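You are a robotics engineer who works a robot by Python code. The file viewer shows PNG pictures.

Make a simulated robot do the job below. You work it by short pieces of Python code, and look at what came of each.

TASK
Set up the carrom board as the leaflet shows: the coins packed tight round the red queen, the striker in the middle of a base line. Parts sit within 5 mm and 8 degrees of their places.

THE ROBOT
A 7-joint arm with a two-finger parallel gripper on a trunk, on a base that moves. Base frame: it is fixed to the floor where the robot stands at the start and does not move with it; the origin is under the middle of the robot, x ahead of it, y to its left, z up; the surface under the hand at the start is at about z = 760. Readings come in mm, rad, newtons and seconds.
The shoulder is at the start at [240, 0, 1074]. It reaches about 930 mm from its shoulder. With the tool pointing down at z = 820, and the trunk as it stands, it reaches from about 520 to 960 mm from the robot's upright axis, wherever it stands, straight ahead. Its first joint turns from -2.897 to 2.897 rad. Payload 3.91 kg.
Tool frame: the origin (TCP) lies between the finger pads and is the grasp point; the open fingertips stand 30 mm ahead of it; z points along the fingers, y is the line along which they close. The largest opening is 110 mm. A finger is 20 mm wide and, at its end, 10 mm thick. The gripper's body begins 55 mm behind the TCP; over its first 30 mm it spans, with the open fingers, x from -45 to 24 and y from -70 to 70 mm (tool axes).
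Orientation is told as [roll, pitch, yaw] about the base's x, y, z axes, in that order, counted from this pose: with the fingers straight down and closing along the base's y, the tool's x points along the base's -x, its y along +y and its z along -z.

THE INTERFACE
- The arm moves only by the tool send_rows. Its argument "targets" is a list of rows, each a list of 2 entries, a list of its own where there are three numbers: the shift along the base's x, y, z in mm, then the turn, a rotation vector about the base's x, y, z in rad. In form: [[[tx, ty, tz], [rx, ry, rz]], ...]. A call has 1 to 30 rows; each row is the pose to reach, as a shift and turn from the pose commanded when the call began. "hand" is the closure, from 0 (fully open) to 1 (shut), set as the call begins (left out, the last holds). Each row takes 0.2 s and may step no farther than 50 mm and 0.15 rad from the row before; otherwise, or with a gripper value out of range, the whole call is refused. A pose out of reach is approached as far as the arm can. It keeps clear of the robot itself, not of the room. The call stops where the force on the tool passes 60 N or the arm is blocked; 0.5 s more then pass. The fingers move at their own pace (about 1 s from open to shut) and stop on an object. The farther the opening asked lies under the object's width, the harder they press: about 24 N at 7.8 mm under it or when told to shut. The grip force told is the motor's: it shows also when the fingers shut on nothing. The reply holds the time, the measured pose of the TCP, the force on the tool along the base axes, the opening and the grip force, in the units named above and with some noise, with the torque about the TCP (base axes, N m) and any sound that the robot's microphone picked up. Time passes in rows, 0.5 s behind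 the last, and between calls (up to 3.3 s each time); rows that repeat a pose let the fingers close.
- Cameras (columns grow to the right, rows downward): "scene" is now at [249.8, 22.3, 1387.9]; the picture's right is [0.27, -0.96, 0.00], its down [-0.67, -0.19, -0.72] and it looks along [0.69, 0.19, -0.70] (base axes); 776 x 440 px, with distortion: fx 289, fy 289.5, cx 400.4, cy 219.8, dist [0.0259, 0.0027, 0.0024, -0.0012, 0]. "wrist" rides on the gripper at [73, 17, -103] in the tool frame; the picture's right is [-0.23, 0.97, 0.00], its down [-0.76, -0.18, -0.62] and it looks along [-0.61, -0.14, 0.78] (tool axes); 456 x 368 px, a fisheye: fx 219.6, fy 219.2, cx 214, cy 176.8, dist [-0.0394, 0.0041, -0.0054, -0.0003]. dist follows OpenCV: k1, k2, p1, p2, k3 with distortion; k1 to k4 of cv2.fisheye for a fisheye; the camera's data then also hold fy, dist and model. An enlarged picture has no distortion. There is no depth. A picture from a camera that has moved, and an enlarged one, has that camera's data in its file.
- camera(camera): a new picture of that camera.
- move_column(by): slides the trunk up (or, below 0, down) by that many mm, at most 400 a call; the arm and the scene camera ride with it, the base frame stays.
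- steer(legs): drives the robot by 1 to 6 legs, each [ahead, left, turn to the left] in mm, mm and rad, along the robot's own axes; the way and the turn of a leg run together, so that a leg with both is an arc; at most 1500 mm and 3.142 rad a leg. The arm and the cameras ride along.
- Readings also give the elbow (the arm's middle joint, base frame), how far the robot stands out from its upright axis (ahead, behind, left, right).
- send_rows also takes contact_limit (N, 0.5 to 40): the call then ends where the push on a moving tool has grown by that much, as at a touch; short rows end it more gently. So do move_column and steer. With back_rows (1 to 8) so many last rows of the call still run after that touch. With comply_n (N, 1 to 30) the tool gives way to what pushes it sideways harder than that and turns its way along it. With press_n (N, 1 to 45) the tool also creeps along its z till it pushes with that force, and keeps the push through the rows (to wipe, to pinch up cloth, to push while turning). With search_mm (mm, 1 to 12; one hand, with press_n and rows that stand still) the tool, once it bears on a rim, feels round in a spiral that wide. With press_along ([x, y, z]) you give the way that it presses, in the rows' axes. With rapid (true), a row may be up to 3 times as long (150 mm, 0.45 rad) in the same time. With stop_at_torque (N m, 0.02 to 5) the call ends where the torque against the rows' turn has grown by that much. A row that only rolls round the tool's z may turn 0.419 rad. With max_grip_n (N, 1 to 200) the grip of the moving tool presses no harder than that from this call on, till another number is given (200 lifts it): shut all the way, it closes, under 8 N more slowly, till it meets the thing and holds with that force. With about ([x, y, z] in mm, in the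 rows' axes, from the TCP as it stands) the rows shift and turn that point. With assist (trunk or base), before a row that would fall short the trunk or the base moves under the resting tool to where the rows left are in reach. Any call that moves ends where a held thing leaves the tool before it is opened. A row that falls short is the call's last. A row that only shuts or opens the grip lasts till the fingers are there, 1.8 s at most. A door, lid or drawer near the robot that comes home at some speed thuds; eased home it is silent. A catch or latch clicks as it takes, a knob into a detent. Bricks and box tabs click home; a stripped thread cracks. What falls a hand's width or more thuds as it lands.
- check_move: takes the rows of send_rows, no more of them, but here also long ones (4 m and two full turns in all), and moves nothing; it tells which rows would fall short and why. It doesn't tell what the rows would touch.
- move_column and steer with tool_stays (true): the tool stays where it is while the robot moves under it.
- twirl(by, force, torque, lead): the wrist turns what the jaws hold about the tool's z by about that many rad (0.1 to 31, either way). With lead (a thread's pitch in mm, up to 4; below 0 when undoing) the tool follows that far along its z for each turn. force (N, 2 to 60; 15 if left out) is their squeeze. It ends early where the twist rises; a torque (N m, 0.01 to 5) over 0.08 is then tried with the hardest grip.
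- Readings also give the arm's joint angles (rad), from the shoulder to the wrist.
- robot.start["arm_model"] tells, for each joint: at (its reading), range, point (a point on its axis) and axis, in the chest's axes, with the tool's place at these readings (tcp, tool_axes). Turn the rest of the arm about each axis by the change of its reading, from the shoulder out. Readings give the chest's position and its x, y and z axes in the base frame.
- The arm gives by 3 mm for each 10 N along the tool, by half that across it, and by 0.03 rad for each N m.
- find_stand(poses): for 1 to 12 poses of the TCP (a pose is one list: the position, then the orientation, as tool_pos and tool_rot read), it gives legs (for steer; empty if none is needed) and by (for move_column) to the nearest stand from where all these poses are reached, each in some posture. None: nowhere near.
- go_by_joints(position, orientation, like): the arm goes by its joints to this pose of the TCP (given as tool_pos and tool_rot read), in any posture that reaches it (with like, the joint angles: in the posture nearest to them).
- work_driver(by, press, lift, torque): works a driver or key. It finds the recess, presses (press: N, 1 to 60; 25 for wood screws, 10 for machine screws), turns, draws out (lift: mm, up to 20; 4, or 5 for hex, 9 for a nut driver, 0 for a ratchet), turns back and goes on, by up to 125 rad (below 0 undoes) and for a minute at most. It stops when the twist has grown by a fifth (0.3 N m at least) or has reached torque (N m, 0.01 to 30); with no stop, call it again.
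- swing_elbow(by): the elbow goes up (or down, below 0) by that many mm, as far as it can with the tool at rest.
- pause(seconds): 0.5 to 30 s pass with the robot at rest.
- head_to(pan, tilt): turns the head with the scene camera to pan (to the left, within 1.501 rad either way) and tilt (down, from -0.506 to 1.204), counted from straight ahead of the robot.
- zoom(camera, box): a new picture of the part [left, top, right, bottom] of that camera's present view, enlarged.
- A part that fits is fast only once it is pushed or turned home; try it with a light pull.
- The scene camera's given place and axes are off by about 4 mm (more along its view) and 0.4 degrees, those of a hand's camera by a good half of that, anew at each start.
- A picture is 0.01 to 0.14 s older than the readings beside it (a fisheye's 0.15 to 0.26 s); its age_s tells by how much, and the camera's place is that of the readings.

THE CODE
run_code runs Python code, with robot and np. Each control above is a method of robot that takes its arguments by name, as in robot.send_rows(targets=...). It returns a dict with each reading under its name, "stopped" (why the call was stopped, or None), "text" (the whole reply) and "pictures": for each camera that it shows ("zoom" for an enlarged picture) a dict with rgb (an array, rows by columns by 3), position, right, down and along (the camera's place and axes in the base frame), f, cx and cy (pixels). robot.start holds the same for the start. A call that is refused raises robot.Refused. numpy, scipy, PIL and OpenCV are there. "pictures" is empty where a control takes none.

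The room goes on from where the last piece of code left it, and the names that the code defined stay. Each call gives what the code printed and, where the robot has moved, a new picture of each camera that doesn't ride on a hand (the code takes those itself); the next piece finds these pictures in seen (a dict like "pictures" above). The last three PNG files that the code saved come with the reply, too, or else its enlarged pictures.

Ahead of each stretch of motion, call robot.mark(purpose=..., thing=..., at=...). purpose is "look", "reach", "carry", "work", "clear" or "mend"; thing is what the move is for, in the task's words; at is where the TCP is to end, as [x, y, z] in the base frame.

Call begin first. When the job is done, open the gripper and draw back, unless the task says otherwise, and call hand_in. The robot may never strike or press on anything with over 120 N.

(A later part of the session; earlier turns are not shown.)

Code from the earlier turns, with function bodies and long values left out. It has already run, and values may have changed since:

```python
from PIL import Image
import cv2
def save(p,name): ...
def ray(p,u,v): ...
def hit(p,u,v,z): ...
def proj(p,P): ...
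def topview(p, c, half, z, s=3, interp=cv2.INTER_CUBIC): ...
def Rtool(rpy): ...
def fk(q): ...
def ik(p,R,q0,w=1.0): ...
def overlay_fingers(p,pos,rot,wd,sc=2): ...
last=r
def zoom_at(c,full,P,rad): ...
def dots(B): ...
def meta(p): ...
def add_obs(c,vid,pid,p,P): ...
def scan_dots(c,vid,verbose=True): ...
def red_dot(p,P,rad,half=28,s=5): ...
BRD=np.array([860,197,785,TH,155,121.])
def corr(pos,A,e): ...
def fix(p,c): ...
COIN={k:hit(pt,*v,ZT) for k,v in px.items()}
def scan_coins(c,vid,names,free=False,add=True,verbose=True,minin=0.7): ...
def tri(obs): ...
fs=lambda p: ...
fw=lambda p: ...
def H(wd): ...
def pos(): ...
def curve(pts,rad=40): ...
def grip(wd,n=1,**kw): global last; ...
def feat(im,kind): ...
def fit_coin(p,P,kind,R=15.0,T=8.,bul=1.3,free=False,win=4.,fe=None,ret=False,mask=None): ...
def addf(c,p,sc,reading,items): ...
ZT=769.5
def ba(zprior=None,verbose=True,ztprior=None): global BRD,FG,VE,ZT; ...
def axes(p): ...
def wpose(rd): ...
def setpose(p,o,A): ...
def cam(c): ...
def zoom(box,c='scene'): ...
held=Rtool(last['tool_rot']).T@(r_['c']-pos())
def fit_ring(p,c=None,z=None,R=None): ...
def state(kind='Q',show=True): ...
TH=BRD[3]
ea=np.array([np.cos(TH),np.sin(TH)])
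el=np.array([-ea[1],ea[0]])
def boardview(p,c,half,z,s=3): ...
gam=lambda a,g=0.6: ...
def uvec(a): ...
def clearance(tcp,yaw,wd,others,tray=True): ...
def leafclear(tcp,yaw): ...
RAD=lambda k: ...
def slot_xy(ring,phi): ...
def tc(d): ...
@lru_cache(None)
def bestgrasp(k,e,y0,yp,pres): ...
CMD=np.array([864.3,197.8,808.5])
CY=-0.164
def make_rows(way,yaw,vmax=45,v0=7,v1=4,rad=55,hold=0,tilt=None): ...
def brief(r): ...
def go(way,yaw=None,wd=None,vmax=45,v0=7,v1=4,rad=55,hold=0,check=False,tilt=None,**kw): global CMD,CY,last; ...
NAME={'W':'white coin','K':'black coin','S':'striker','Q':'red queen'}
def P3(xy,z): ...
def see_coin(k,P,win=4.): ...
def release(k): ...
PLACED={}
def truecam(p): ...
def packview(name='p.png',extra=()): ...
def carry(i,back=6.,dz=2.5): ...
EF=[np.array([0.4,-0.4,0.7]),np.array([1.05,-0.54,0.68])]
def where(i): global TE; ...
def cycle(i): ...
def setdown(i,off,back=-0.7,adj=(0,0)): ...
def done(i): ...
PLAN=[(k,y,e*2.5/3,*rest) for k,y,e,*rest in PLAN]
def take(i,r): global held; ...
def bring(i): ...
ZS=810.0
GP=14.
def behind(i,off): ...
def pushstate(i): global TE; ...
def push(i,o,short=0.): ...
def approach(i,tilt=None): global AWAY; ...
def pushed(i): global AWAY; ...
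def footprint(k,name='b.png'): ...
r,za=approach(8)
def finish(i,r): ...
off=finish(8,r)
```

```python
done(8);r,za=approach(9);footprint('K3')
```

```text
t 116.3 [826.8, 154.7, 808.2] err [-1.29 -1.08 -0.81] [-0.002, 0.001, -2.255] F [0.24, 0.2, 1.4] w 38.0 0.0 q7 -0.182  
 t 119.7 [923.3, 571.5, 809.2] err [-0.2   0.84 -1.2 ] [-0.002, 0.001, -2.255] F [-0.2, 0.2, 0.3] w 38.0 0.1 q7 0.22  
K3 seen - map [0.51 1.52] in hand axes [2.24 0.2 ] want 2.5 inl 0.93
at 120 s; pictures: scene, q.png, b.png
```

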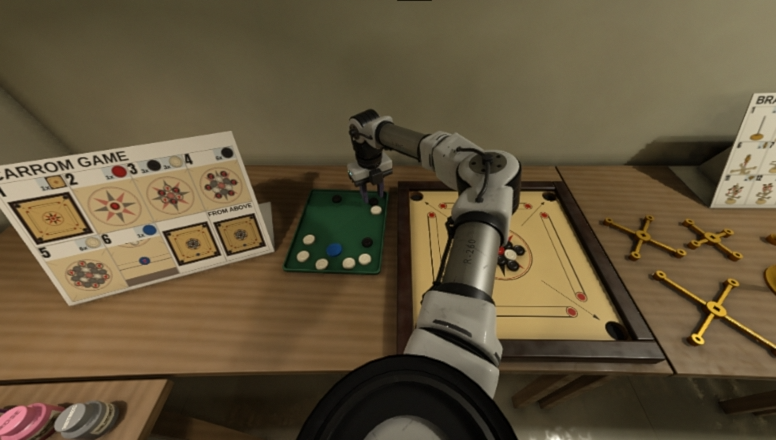

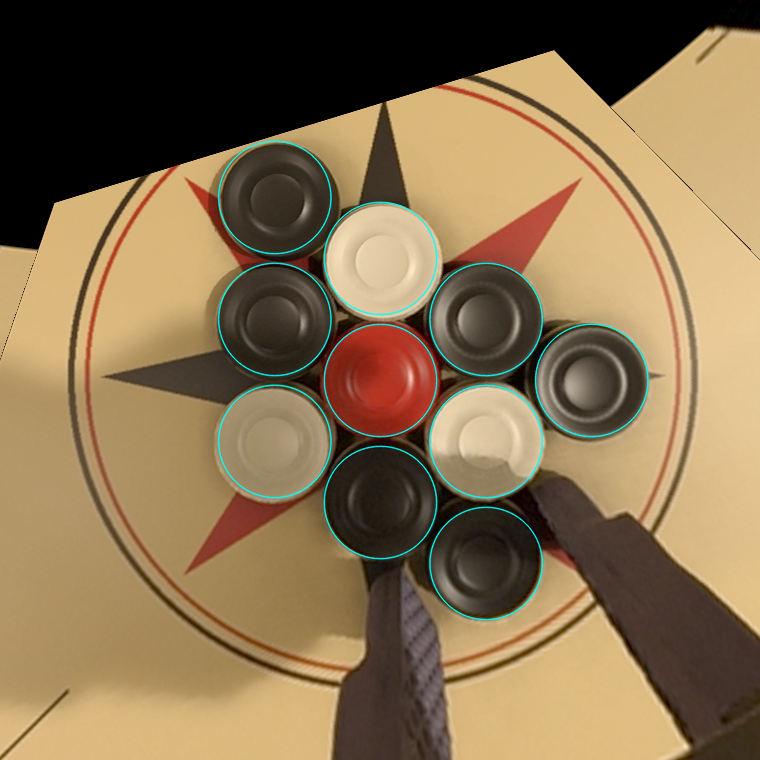

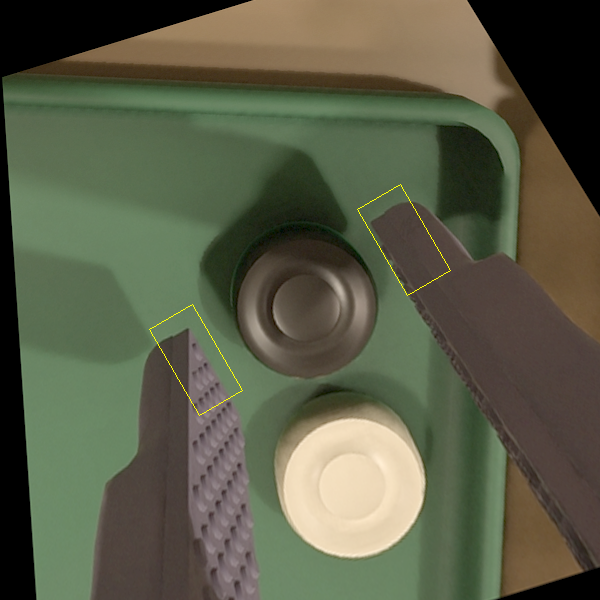

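```python
off=finish(9,r)
```

```text
t 120.7 [922.3, 570.1, 795.5] err [-1.2 -0.4 -0.9] [-0.002, 0.001, -2.255] F [-0.1, 0.3, -0.5] w 38.0 0.1 q7 0.223  
 t 121.5 [923.9, 568.5, 796.3] err [ 0.4 -2.  -0.1] [-0.002, 0.001, -2.255] F [0.07, 0.32, -0.1] w 28.9 9.1 q7 0.223  
held [-0.4  -0.09 27.2 ] R 14.87 inl 0.79
 t 124.6 [842.8, 251.2, 812.1] err [ 0.4  -1.52 -0.2 ] [0.002, -0.005, -1.208] F [0.1, -0.1, 0.2] w 28.9 8.8 q7 -1.016  
coin - place [-1.41  4.38  2.88] true - cmd [ 0.68 -1.1   0.29]
 t 125.5 [843.8, 246.6, 810.7] err [-0.76 -1.02  1.63] [0.002, -0.005, -1.208] F [-0.8, 0.0, 3.4] w 28.9 9.3 q7 -1.03  
coin - place [-0.22 -1.02  0.67] true - cmd [-0.28 -1.4   1.32]
at 126 s; pictures: scene, p.png
```

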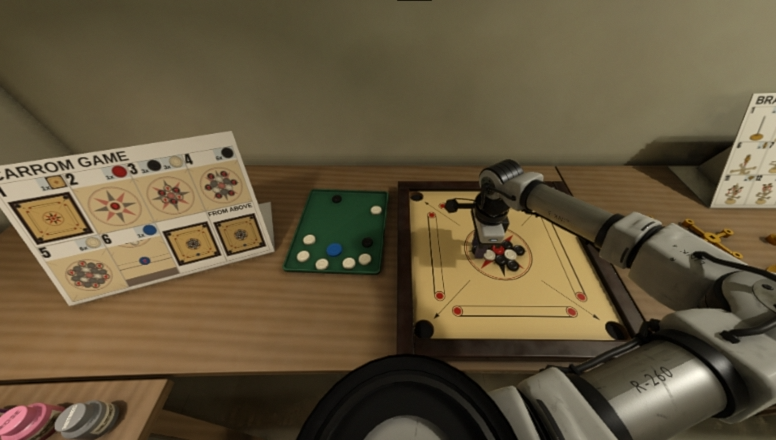

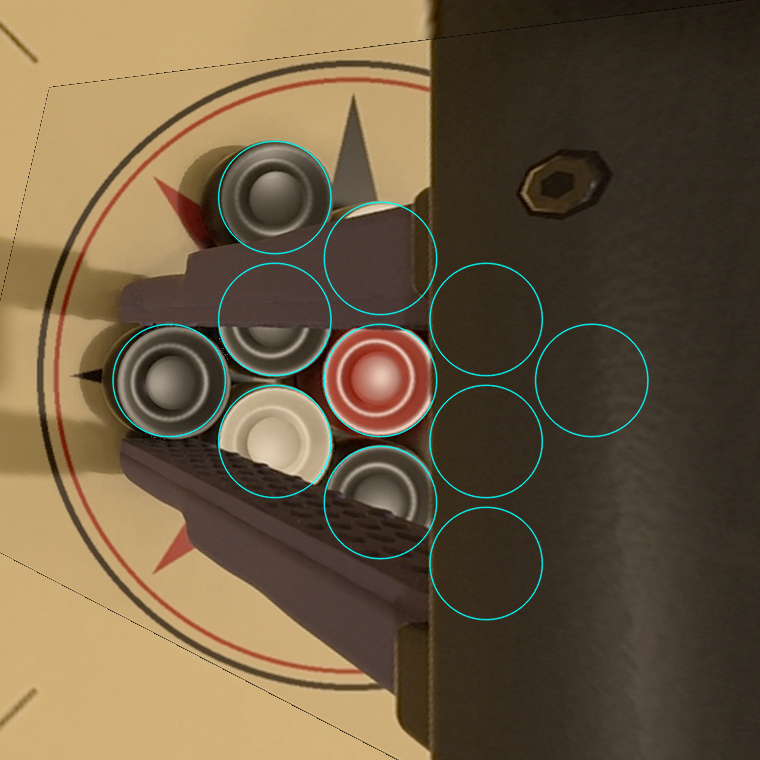

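```python
setdown.__defaults__=(-0.5,(0,0))
done(9);off=cycle(10)
```

```text
t 126.3 [843.3, 246.7, 809.3] err [-1.26 -0.92  0.23] [0.002, -0.005, -1.208] F [-0.49, 0.19, 1.44] w 37.8 0.0 q7 -1.03  
 t 129.0 [778.2, 517.9, 808.8] err [-0.94 -3.18 -1.6 ] [-0.004, 0.003, -0.687] F [0.6, -0.1, 0.4] w 37.8 0.1 q7 -0.958  
K9 seen - map [-1.36  0.57] in hand axes [-5.14  1.92] want -2.5 inl 0.93
 t 130.1 [779.0, 521.4, 795.5] err [ 0.08 -1.1  -0.9 ] [-0.002, 0.001, -0.687] F [0.4, 0.2, -0.4] w 37.8 0.0 q7 -0.953  
 t 131.1 [779.1, 521.3, 795.2] err [ 0.18 -1.2  -1.2 ] [-0.002, 0.001, -0.687] F [0.0, 0.23, -0.05] w 28.8 9.0 q7 -0.953  
held [ 2.48 -0.02 27.2 ] R 14.98 inl 0.72
 t 134.4 [923.3, 186.9, 811.9] err [-0.43 -0.37 -0.4 ] [-0.003, 0.003, -0.161] F [0.7, -0.8, -0.1] w 28.7 9.8 q7 -2.353  
coin - place [ 7.08 -1.15  2.36] true - cmd [ 1.26 -0.08 -0.22]
 t 135.3 [916.9, 188.0, 810.8] err [-0.17 -1.18  1.6 ] [-0.003, 0.001, -0.161] F [0.0, -1.6, 4.7] w 28.7 9.6 q7 -2.334  
coin - place [-0.26  0.15  0.56] true - cmd [ 0.51 -0.68  1.08]
at 135 s; pictures: scene, q.png, a.png, p.png
```

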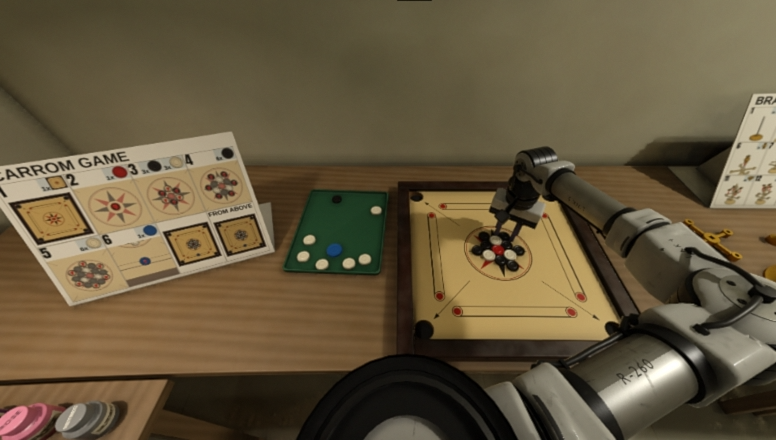

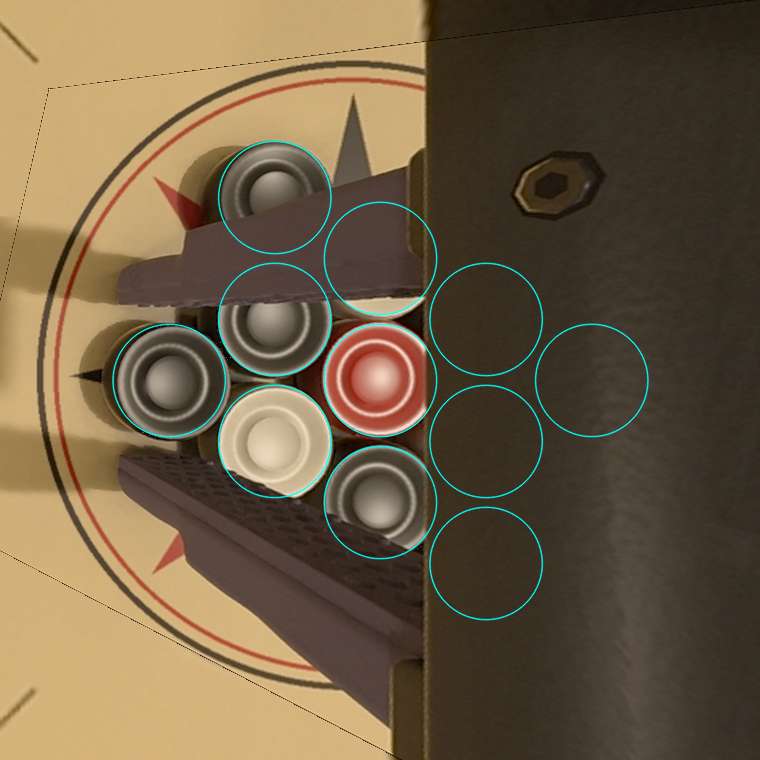

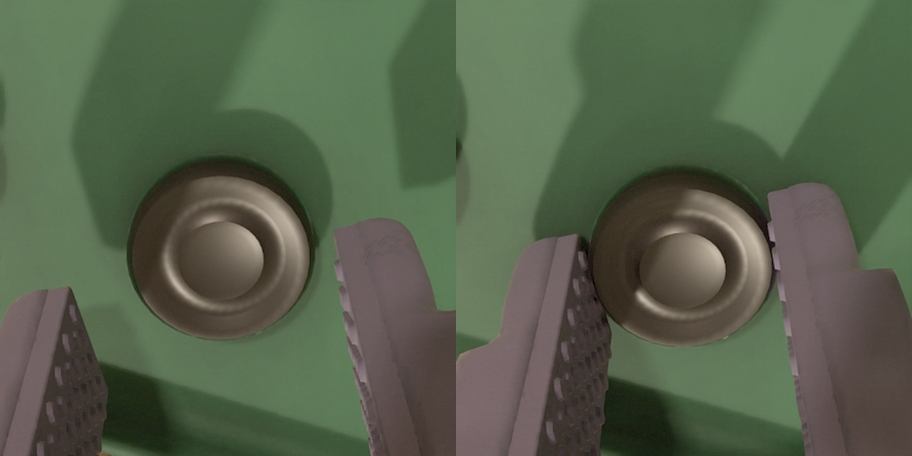

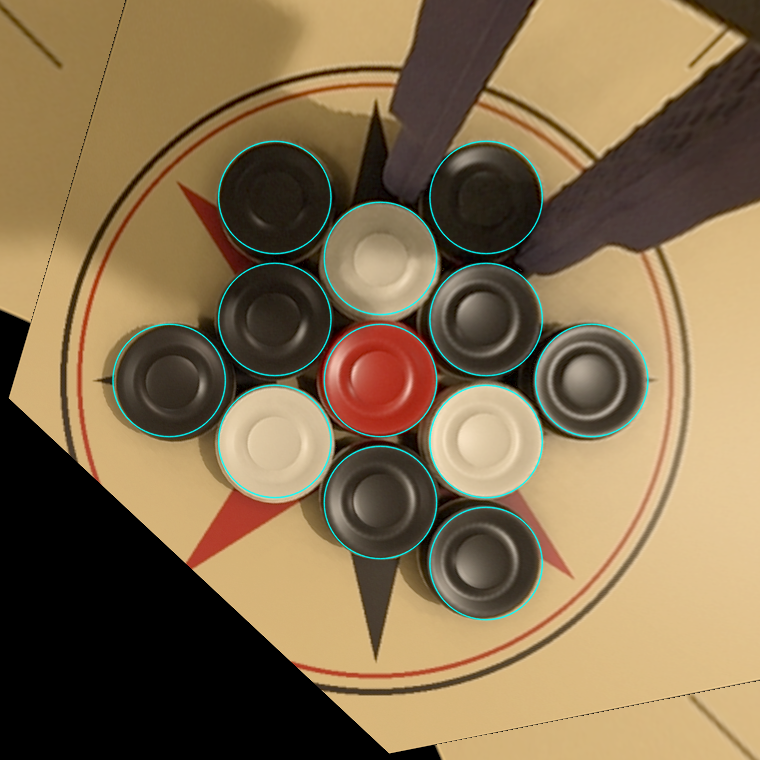

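```python
def done(i):
    k=PLAN[i][0];release(k);PLACED[k]=PLAN[i][3:5]
done(10);off=cycle(11)
```

```text
t 136.5 [916.8, 188.1, 810.9] err [-0.27 -1.08  1.7 ] [-0.003, 0.003, -0.161] F [0.03, 0.06, -0.02] w 37.9 0.0 q7 -2.335  
 t 140.1 [890.3, 676.4, 810.9] err [-0.54 -1.01  0.5 ] [0.004, 0.002, -0.079] F [-0.2, -0.2, 0.1] w 37.9 0.1 q7 -1.873  
K2 seen - map [-0.06  0.73] in hand axes [2.49 1.14] want 2.5 inl 0.91
 t 141.1 [890.8, 676.3, 797.2] err [-0.33 -1.66  0.8 ] [0.004, 0.002, -0.081] F [0.5, -0.7, 0.3] w 37.9 0.0 q7 -1.88  
 t 142.1 [890.5, 676.6, 797.2] err [-0.63 -1.36  0.8 ] [0.003, 0.003, -0.071] F [0.1, 0.04, 0.01] w 29.2 9.2 q7 -1.888  
held [-2.14 -0.02 27.19] R 14.87 inl 0.82
 t 145.7 [804.9, 207.2, 812.3] err [ 1.8  -0.03  0.  ] [0.0, -0.001, -0.162] F [0.2, 0.1, 0.0] w 29.2 9.2 q7 -2.107  
coin - place [-4.6   1.83  4.12] true - cmd [1.29 0.87 1.53]
 t 146.5 [809.1, 207.2, 809.9] err [-0.01  0.57  1.23] [0.0, -0.001, -0.162] F [-0.5, -0.3, 4.1] w 29.2 8.9 q7 -2.115  
coin - place [1.02 0.91 0.92] true - cmd [0.91 0.54 1.97]
at 147 s; pictures: scene, a.png, p.png
```

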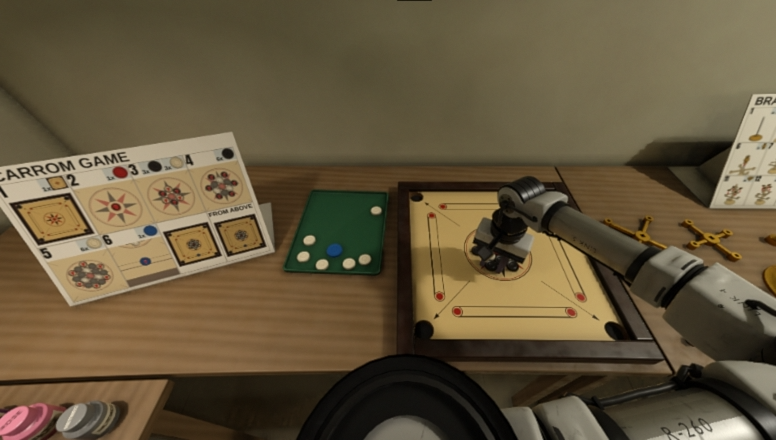

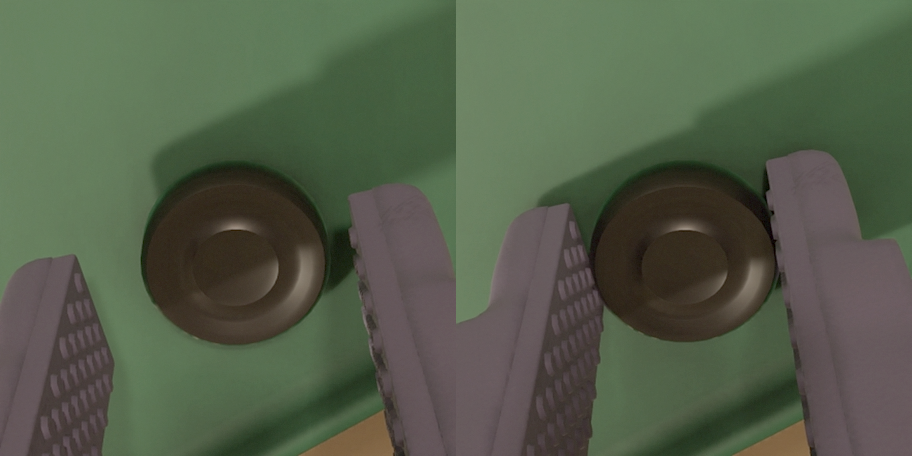

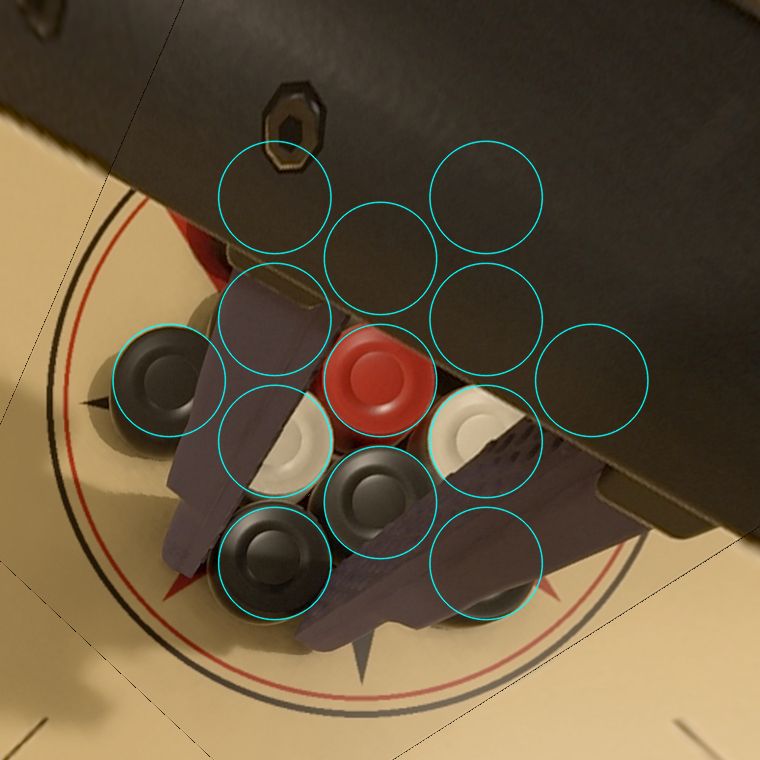

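```python
done(11);packview('q.png');r,za=approach(12);footprint('W9')
```

```text
t 147.4 [809.4, 206.5, 808.1] err [ 0.29 -0.13 -0.57] [0.0, -0.001, -0.162] F [-0.29, -0.2, 2.39] w 38.1 0.2 q7 -2.115  
 t 150.5 [728.1, 506.6, 809.2] err [ 1.07  0.3  -1.2 ] [0.001, 0.003, -0.336] F [-0.1, 0.0, -0.3] w 38.1 0.0 q7 -1.175  
W9 seen - map [-0.48  0.86] in hand axes [-1.83 -0.68] want 0.0 inl 0.73
at 150 s; pictures: scene, q.png, b.png
```

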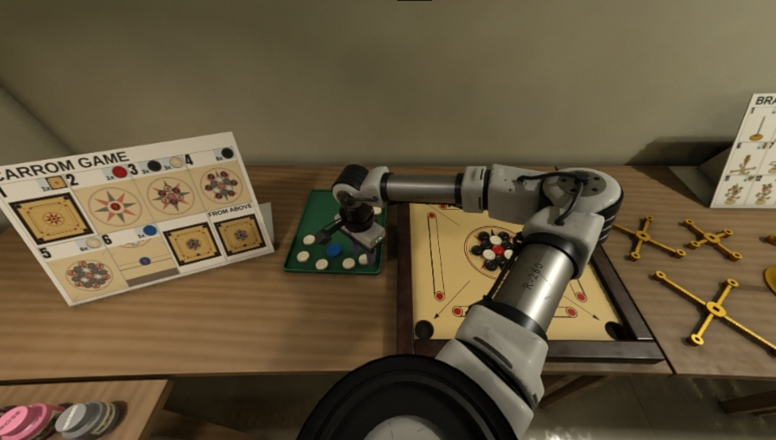

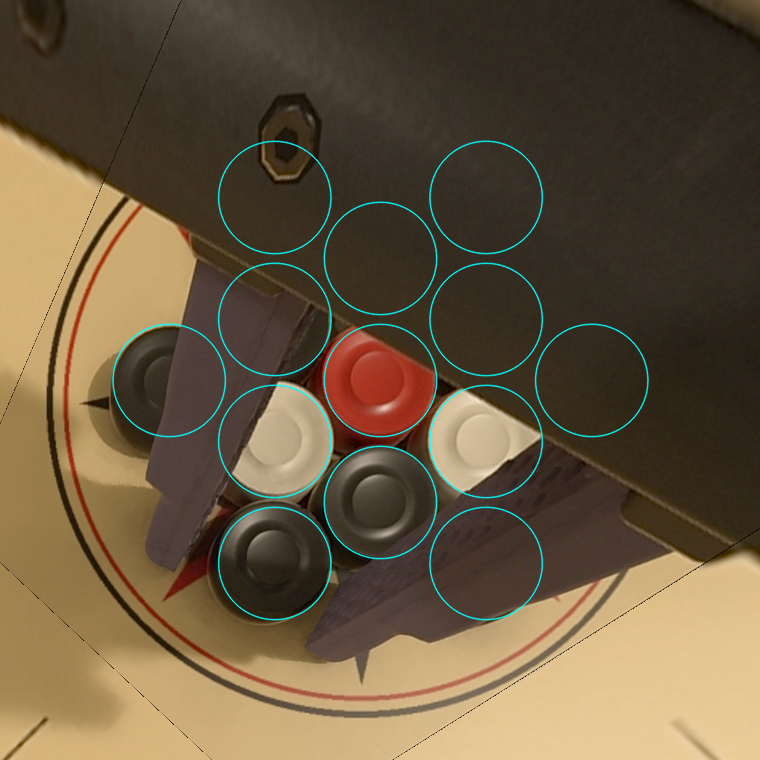

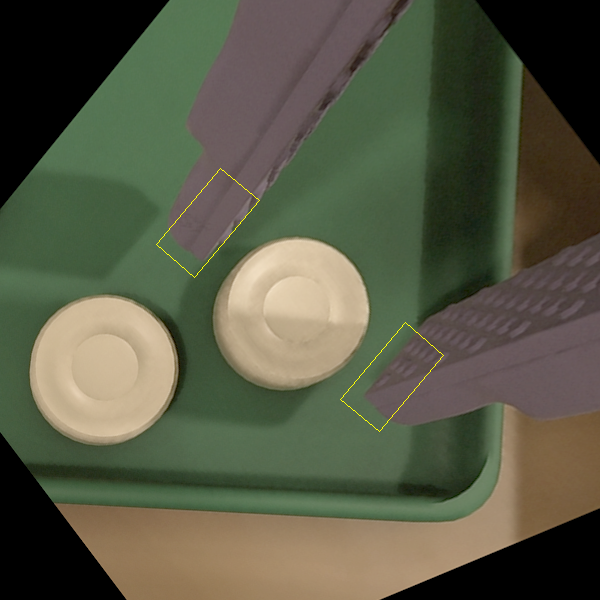

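```python
def bring2(i,r):
    k,y,e,ring,ph,out,yp,cl=PLAN[i]
    take(i,r)
    ein=held[0]*np.cos(np.radians(yp-out));back=10-ein+4.5
    off=carry(i,back=max(back,8),dz=-0.4);assert last['finger_force']>5 and off[2]<2.6
    return off
def behind(i,off):
    k,y,e,ring,ph,out,yp,cl=PLAN[i];u=uvec(TH+np.radians(out));tgt=slot_xy(ring,ph)
    release(k)
    t=tgt+u*(off[:2]@u+28.)-np.mean(EF,0)[:2]
    robot.mark(purpose='reach',thing=NAME[k[0]],at=P3(t,ZS).tolist())
    go([P3(CMD[:2]+5*u,ZS),P3(t,ZS)],v0=10,v1=8,vmax=16)
    grip(GP)
    return pushstate(i)
ZS=810.3
off=bring2(12,r);o=behind(12,off);_=packview('q.png',extra=[PLAN[12][3:5]]);print(fit_ring(fw(cam('wrist'))))
```

```text
t 151.5 [727.1, 507.8, 795.7] err [ 0.8  1.6 -0.7] [0.001, 0.003, -0.338] F [0.9, 0.2, 0.3] w 38.1 0.0 q7 -1.171  
 t 152.3 [727.0, 507.7, 795.5] err [ 0.7  1.5 -0.9] [0.001, 0.003, -0.338] F [-0.09, -0.33, -0.12] w 29.0 9.3 q7 -1.169  
held [ 0.05  0.02 27.2 ] R 15.38 inl 0.72
 t 155.0 [804.6, 245.0, 810.2] err [-0.3 -0.2  0.8] [0.002, -0.001, -0.684] F [0.2, 0.5, -0.6] w 29.0 8.7 q7 -1.491  
coin - place [-9.93  9.37  2.03] true - cmd [1.24 0.09 2.35]
 t 155.8 [804.4, 245.0, 810.2] err [-0.5 -0.2  0.8] [0.002, -0.001, -0.684] F [-0.11, 0.14, -0.12] w 38.2 0.1 q7 -1.491  
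 t 156.8 [784.3, 259.9, 810.1] err [ 0.43 -3.39 -0.2 ] [0.002, -0.003, -0.684] F [-0.9, 0.8, 0.1] w 38.2 0.1 q7 -1.415  
 t 157.8 [784.2, 260.0, 809.7] err [ 0.33 -3.29 -0.6 ] [0.002, -0.003, -0.684] F [0.0, 0.14, -0.16] w 13.9 0.0 q7 -1.415  
to push 16.64 sideways 1.40 true - cmd [ 0.43 -2.98 -0.34]
{'c': array([862.9, 197.2]), 'R': np.float64(82.74772691730001), 'inl': np.float64(0.1875), 'sd': np.float64(0.049148673957579714)}
at 158 s; pictures: scene, q.png
```

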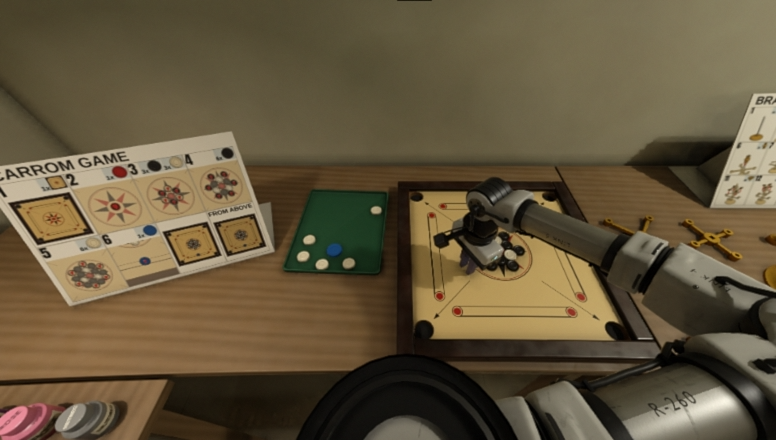

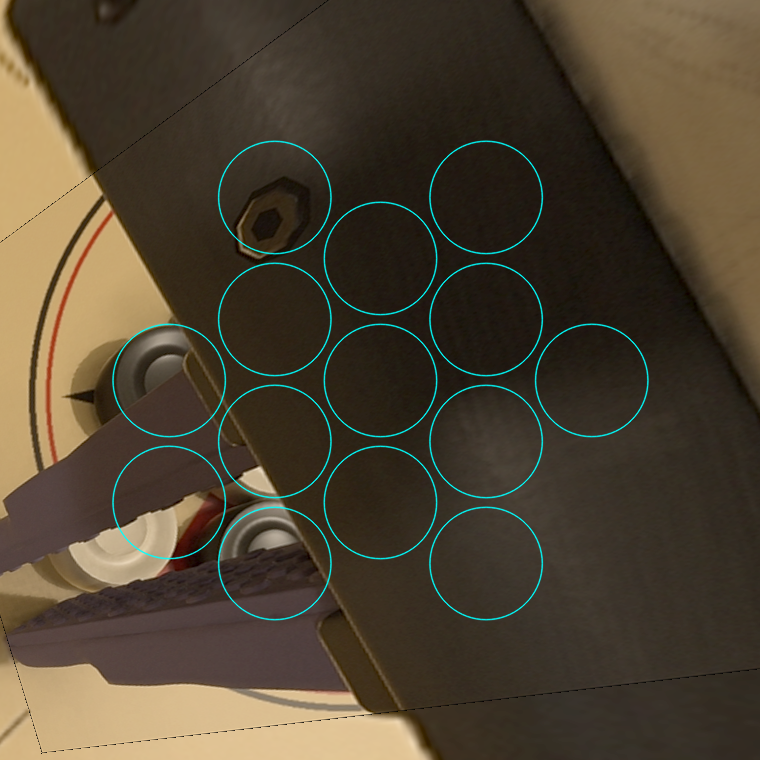

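```python
def push(i,o,short=0.,blend=0.4):
    k,y,e,ring,ph,out,yp,cl=PLAN[i];u=uvec(TH+np.radians(out))
    t=CMD[:2]-o+short*u+blend*(TE-np.mean(EF,0))[:2]
    robot.mark(purpose='work',thing=NAME[k[0]],at=P3(t,ZS).tolist())
    go([P3(t,ZS)],v0=4,v1=1.5,vmax=4.5,hold=1,contact_limit=6)
    o=pushstate(i);packview(extra=[PLAN[i][3:5]]);return o
def sceneview(name='s.png',extra=()):
    z=fs(zoom([458,222,540,285]));rg=fit_ring(z);z['position']=z['position']+np.r_[BRD[:2]-rg['c'],0]
    im=gam(boardview(z,BRD[:2],95,BRD[2]+8,4),0.65)
    for xy in [slot_xy(*s) for s in list(PLACED.values())+list(extra)]:
        a=xy-BRD[:2];cv2.circle(im,(int((95-a@el)*4*16),int((95-a@ea)*4*16)),int(14.05*4*16),(0,255,255),1,cv2.LINE_AA,4)
    Image.fromarray(im).save(name);return z
o=push(12,o);_=sceneview(extra=[PLAN[12][3:5]])
```

```text
t 159.2 [797.6, 250.2, 810.0] err [-0.16 -2.77 -0.3 ] [0.002, -0.001, -0.686] F [0.1, -0.4, 1.4] w 13.9 0.1 q7 -1.464  
to push 0.47 sideways -1.22 true - cmd [ 0.7  -0.9  -0.09]
at 159 s; pictures: scene, p.png, s.png
```

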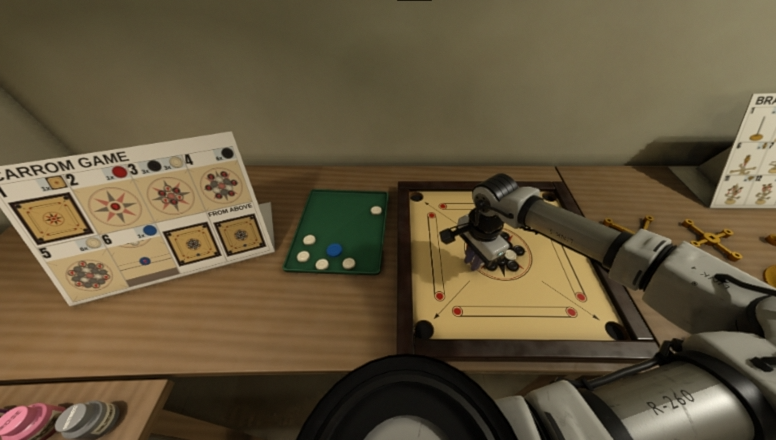

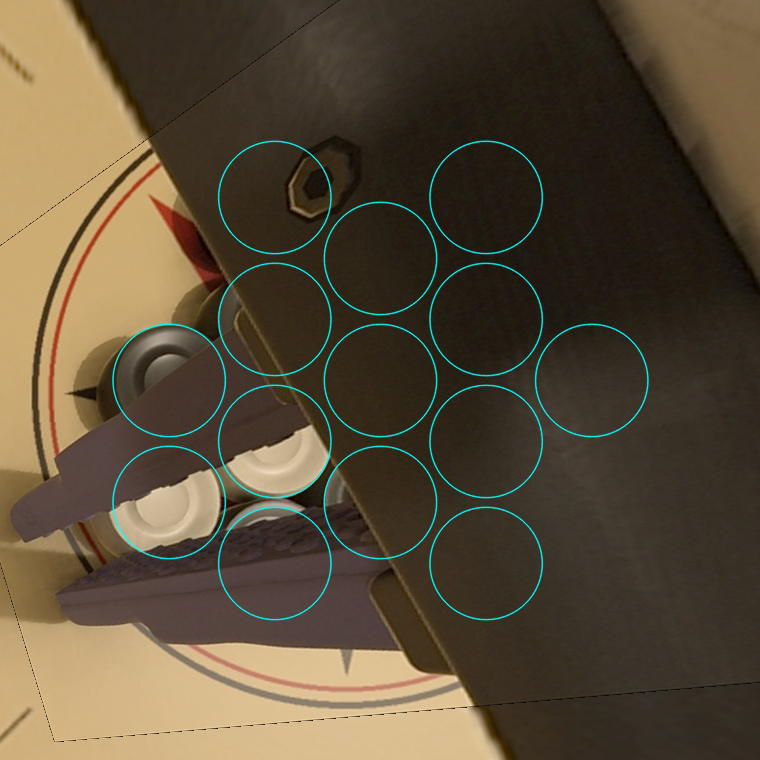

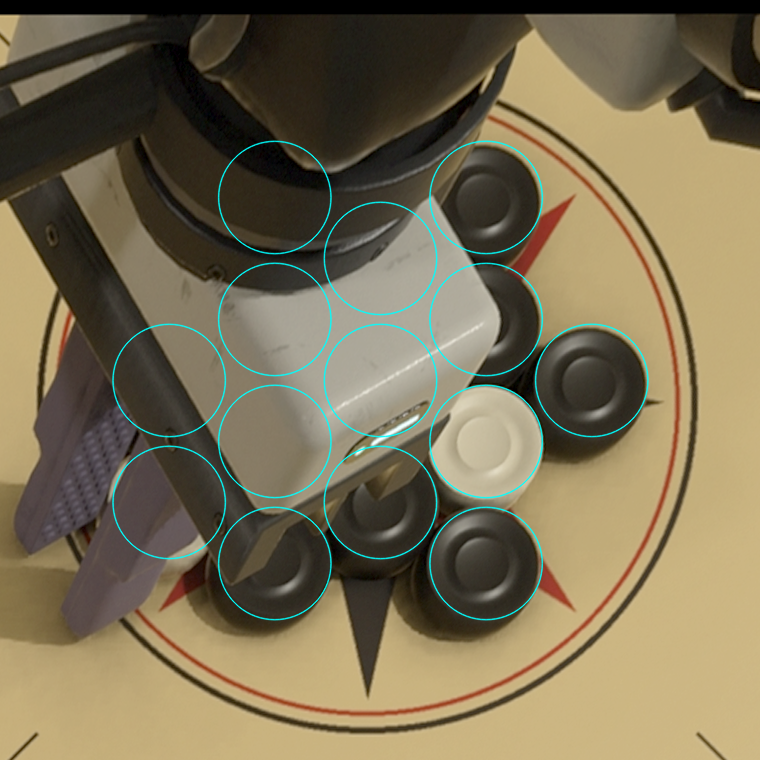

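```python
u=uvec(TH+np.radians(120))
go([P3(CMD[:2]-1.1*u+[0,-0.3],ZS)],v0=2,v1=2,vmax=2)
pushstate(12);packview(extra=[PLAN[12][3:5]])
push.__defaults__=(-0.6,0.65)
pushed(12);r,za=approach(13);footprint('W6');save(zoom([200,130,400,310]),'a.png')
```

```text
t 159.5 [797.5, 250.3, 809.9] err [-1.11 -1.67 -0.4 ] [0.002, -0.003, -0.684] F [-0.1, 0.0, -0.7] w 13.9 0.0 q7 -1.464  
to push -0.74 sideways -1.30 true - cmd [ 0.83 -0.61 -0.47]
 t 162.8 [682.3, 652.9, 810.6] err [-0.66 -0.93  0.2 ] [-0.002, -0.001, -0.595] F [0.5, 0.8, 0.0] w 38.0 0.0 q7 -0.735  
W6 seen - map [-1.98  0.51] in hand axes [-4.39 -0.28] want -2.5 inl 0.78
at 163 s; pictures: scene, p.png, b.png, a.png
```

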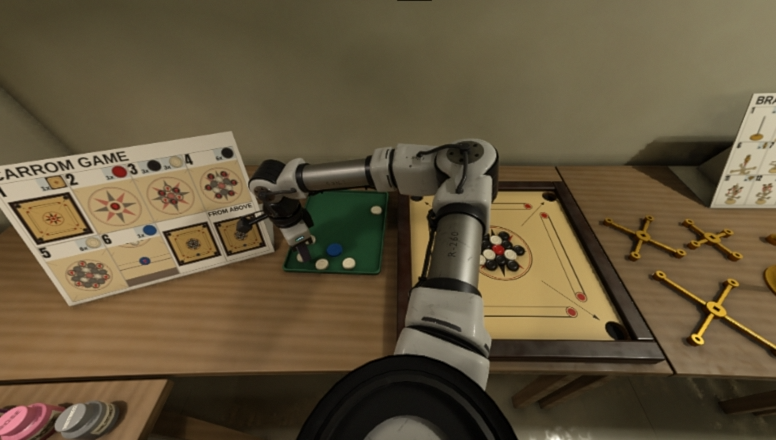

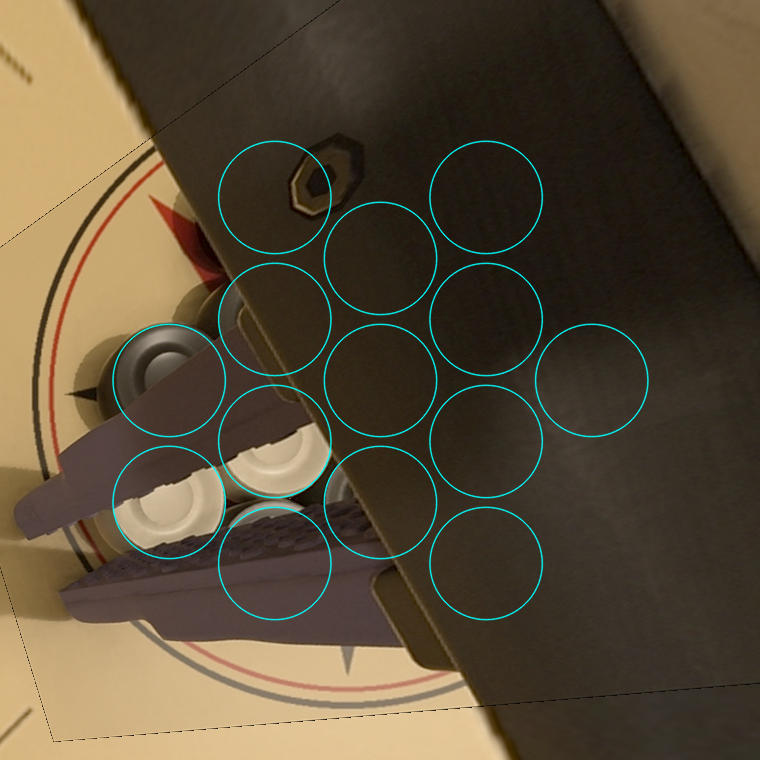

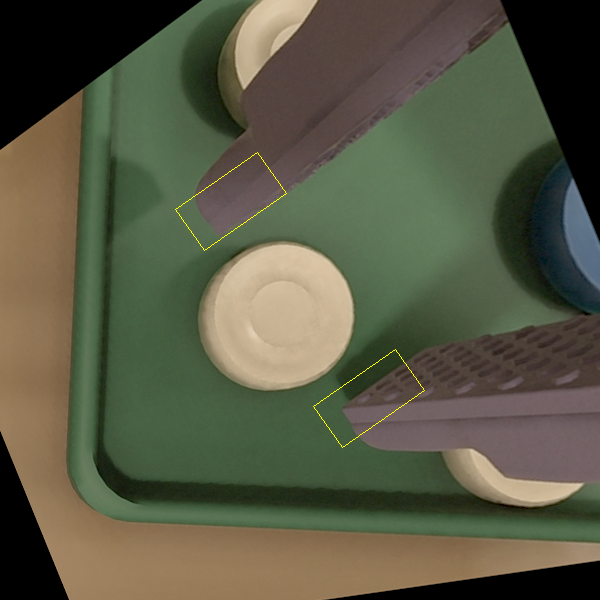

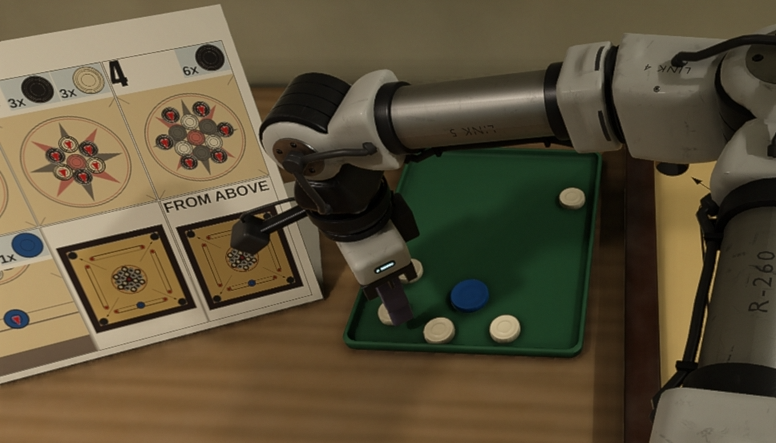

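```python
off=bring2(13,r);o=behind(13,off);packview('q.png',extra=[PLAN[13][3:5]]);o=push(13,o,short=-0.3)
```

```text
t 163.8 [683.2, 652.5, 795.9] err [ 0.89 -1.6  -0.5 ] [-0.002, -0.002, -0.595] F [1.0, -0.6, 0.0] w 38.0 0.1 q7 -0.731  
 t 164.8 [680.9, 652.8, 795.3] err [-1.41 -1.3  -1.1 ] [-0.002, -0.002, -0.595] F [0.15, -0.12, -0.13] w 29.0 9.8 q7 -0.73  
held [ 3.29 -0.01 27.19] R 15.30 inl 0.73
 t 168.7 [920.6, 148.3, 809.3] err [-1.   -1.06 -0.1 ] [-0.006, 0.002, -0.679] F [-0.2, -0.2, 0.8] w 29.0 9.6 q7 -1.915  
coin - place [ 8.66 -7.96  1.35] true - cmd [ 0.17 -0.72  1.65]
 t 169.5 [920.3, 148.7, 809.3] err [-1.3  -0.66 -0.1 ] [-0.003, -0.001, -0.685] F [-0.08, -0.19, 0.41] w 37.9 0.1 q7 -1.908  
 t 170.3 [940.5, 133.7, 812.8] err [-0.53 -0.52  2.5 ] [-0.002, 0.001, -0.685] F [0.4, 0.5, 0.0] w 37.9 0.0 q7 -1.979  
 t 171.1 [940.4, 133.9, 812.7] err [-0.63 -0.32  2.4 ] [-0.002, 0.001, -0.685] F [-0.19, 0.03, 0.16] w 13.7 0.2 q7 -1.977  
to push 15.37 sideways 0.74 true - cmd [-0.23  0.33  1.62]
 t 172.5 [926.6, 143.6, 810.2] err [-1.66 -0.78 -0.1 ] [-0.003, 0.001, -0.685] F [-0.2, 0.2, -0.6] w 13.7 0.0 q7 -1.934  
to push 1.29 sideways -0.37 true - cmd [ 0.96 -1.75  0.41]
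at 173 s; pictures: scene, q.png, p.png
```

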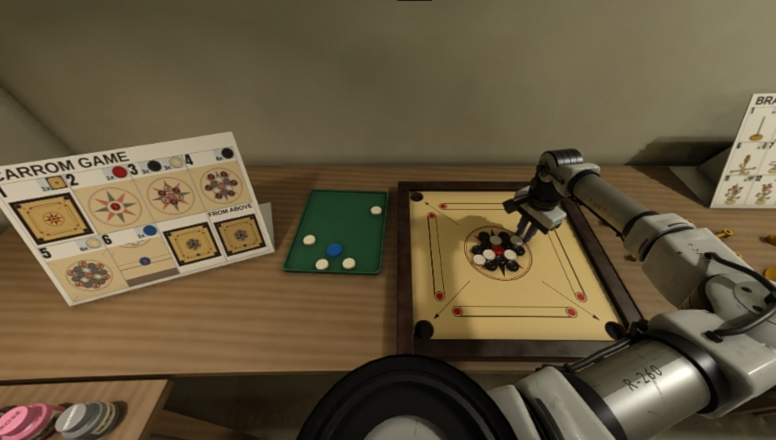

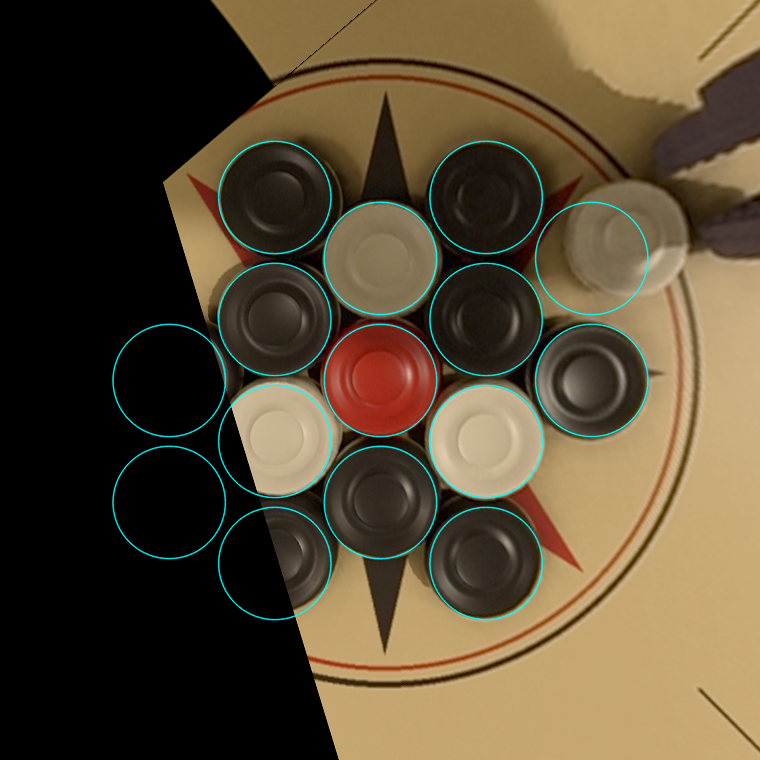

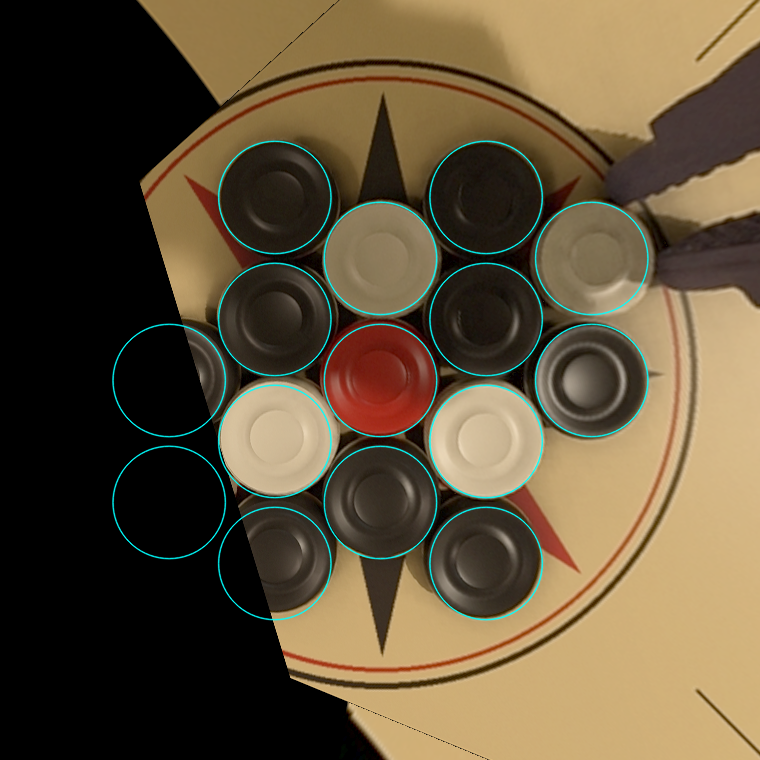

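```python
u=uvec(TH+np.radians(300))
go([P3(CMD[:2]-1.2*u,ZS)],v0=2,v1=2,vmax=2)
pushed(13);r,za=approach(14);footprint('W3')
off=bring2(14,r);o=behind(14,off);o=push(14,o,short=-1.1,blend=0.6)
```

```text
t 173.0 [927.0, 143.7, 809.6] err [-0.33 -1.44 -0.7 ] [-0.003, 0.001, -0.685] F [-0.2, 0.2, 1.0] w 13.7 0.0 q7 -1.93  
 t 176.3 [893.4, 543.9, 809.3] err [ 0.93 -1.1  -1.1 ] [-0.001, 0.001, -1.208] F [-0.6, -0.1, 0.8] w 37.9 0.1 q7 -0.738  
W3 seen - map [0.17 1.07] in hand axes [-4.37 -0.53] want -2.5 inl 0.85
 t 177.4 [892.6, 544.0, 797.0] err [ 0.62 -1.55  0.6 ] [-0.001, 0.001, -1.208] F [-0.5, 0.0, 0.5] w 37.9 0.0 q7 -0.737  
 t 178.4 [892.3, 543.8, 796.9] err [ 0.32 -1.75  0.5 ] [-0.001, 0.001, -1.208] F [-0.3, -0.07, 0.26] w 29.0 9.4 q7 -0.735  
held [ 3.13  0.1  27.2 ] R 15.25 inl 0.72
 t 181.7 [851.1, 122.3, 809.6] err [ 0.17 -0.49  0.2 ] [0.003, -0.003, -1.733] F [-0.7, 1.2, 5.9] w 29.0 9.1 q7 -0.817  
coin - place [ -1.79 -12.66   1.25] true - cmd [-0.09 -1.33  1.58]
 t 182.9 [852.1, 121.9, 810.0] err [ 1.17 -0.89  0.6 ] [0.003, -0.003, -1.735] F [-0.1, -0.24, 0.69] w 37.9 0.0 q7 -0.817  
 t 183.8 [846.0, 97.4, 810.7] err [-0.56 -0.34  0.4 ] [0.003, -0.001, -1.735] F [0.0, -0.7, 0.7] w 37.9 0.1 q7 -0.873  
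 t 184.5 [845.9, 97.4, 810.7] err [-0.66 -0.34  0.4 ] [0.003, -0.001, -1.735] F [-0.07, -0.01, 0.15] w 14.4 0.1 q7 -0.873  
to push 16.66 sideways -0.17 true - cmd [ 0.02 -0.11  0.77]
 t 185.9 [849.3, 115.4, 809.2] err [-0.3  -0.29 -1.1 ] [0.003, -0.001, -1.735] F [-0.8, 1.2, 0.5] w 14.4 0.0 q7 -0.831  
to push -0.91 sideways -0.26 true - cmd [-0.23 -0.72 -0.85]
at 186 s; pictures: scene, b.png, p.png
```

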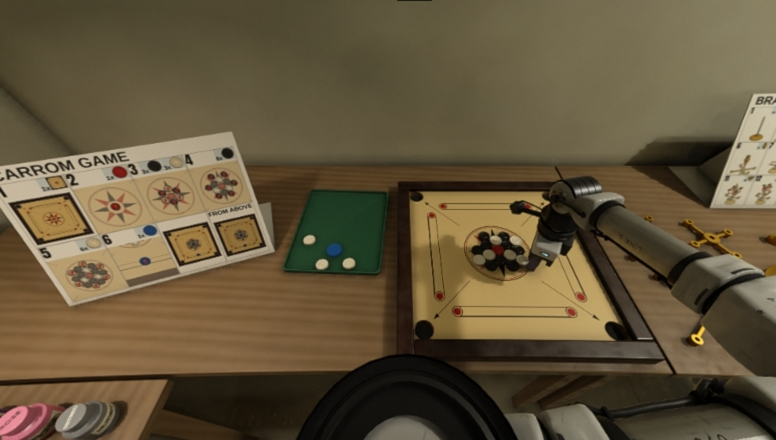

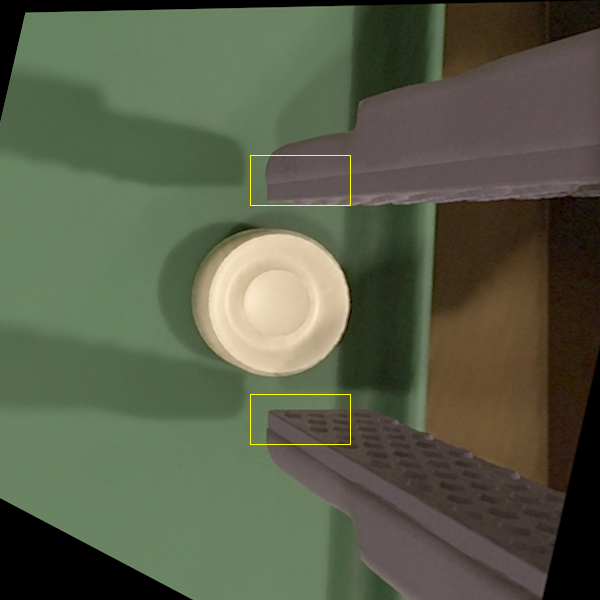

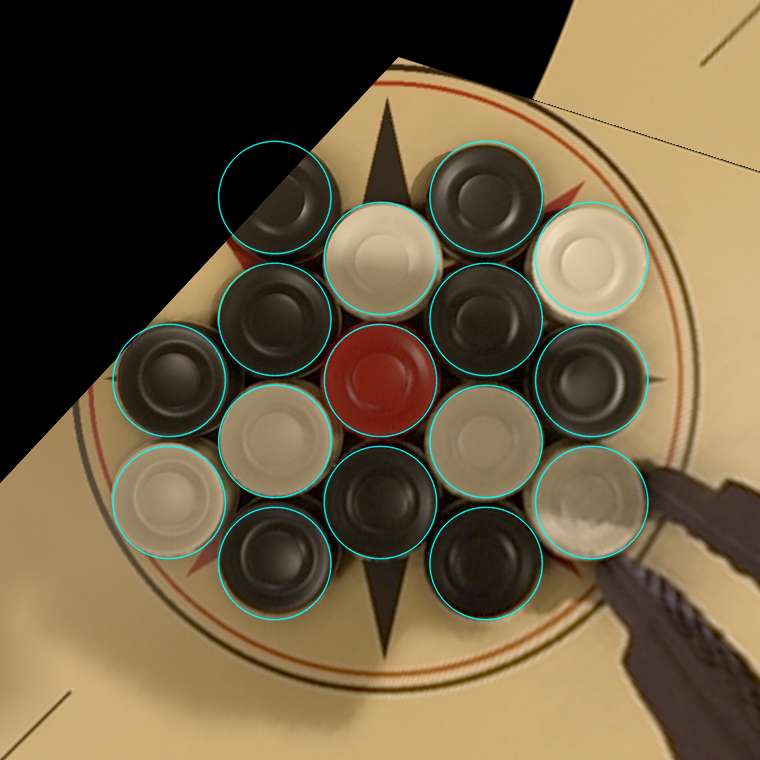

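```python
push.__defaults__=(-0.9,0.6)
pushed(14);r,za=approach(15);footprint('W5')
```

```text
t 189.9 [730.3, 668.6, 810.8] err [0.29 1.08 0.4 ] [0.001, 0.0, -2.08] F [-0.4, 0.6, -1.1] w 38.0 0.1 q7 0.611  
W5 seen - map [-0.03  0.88] in hand axes [-1.44 -0.23] want -2.5 inl 0.71
at 190 s; pictures: scene, b.png
```

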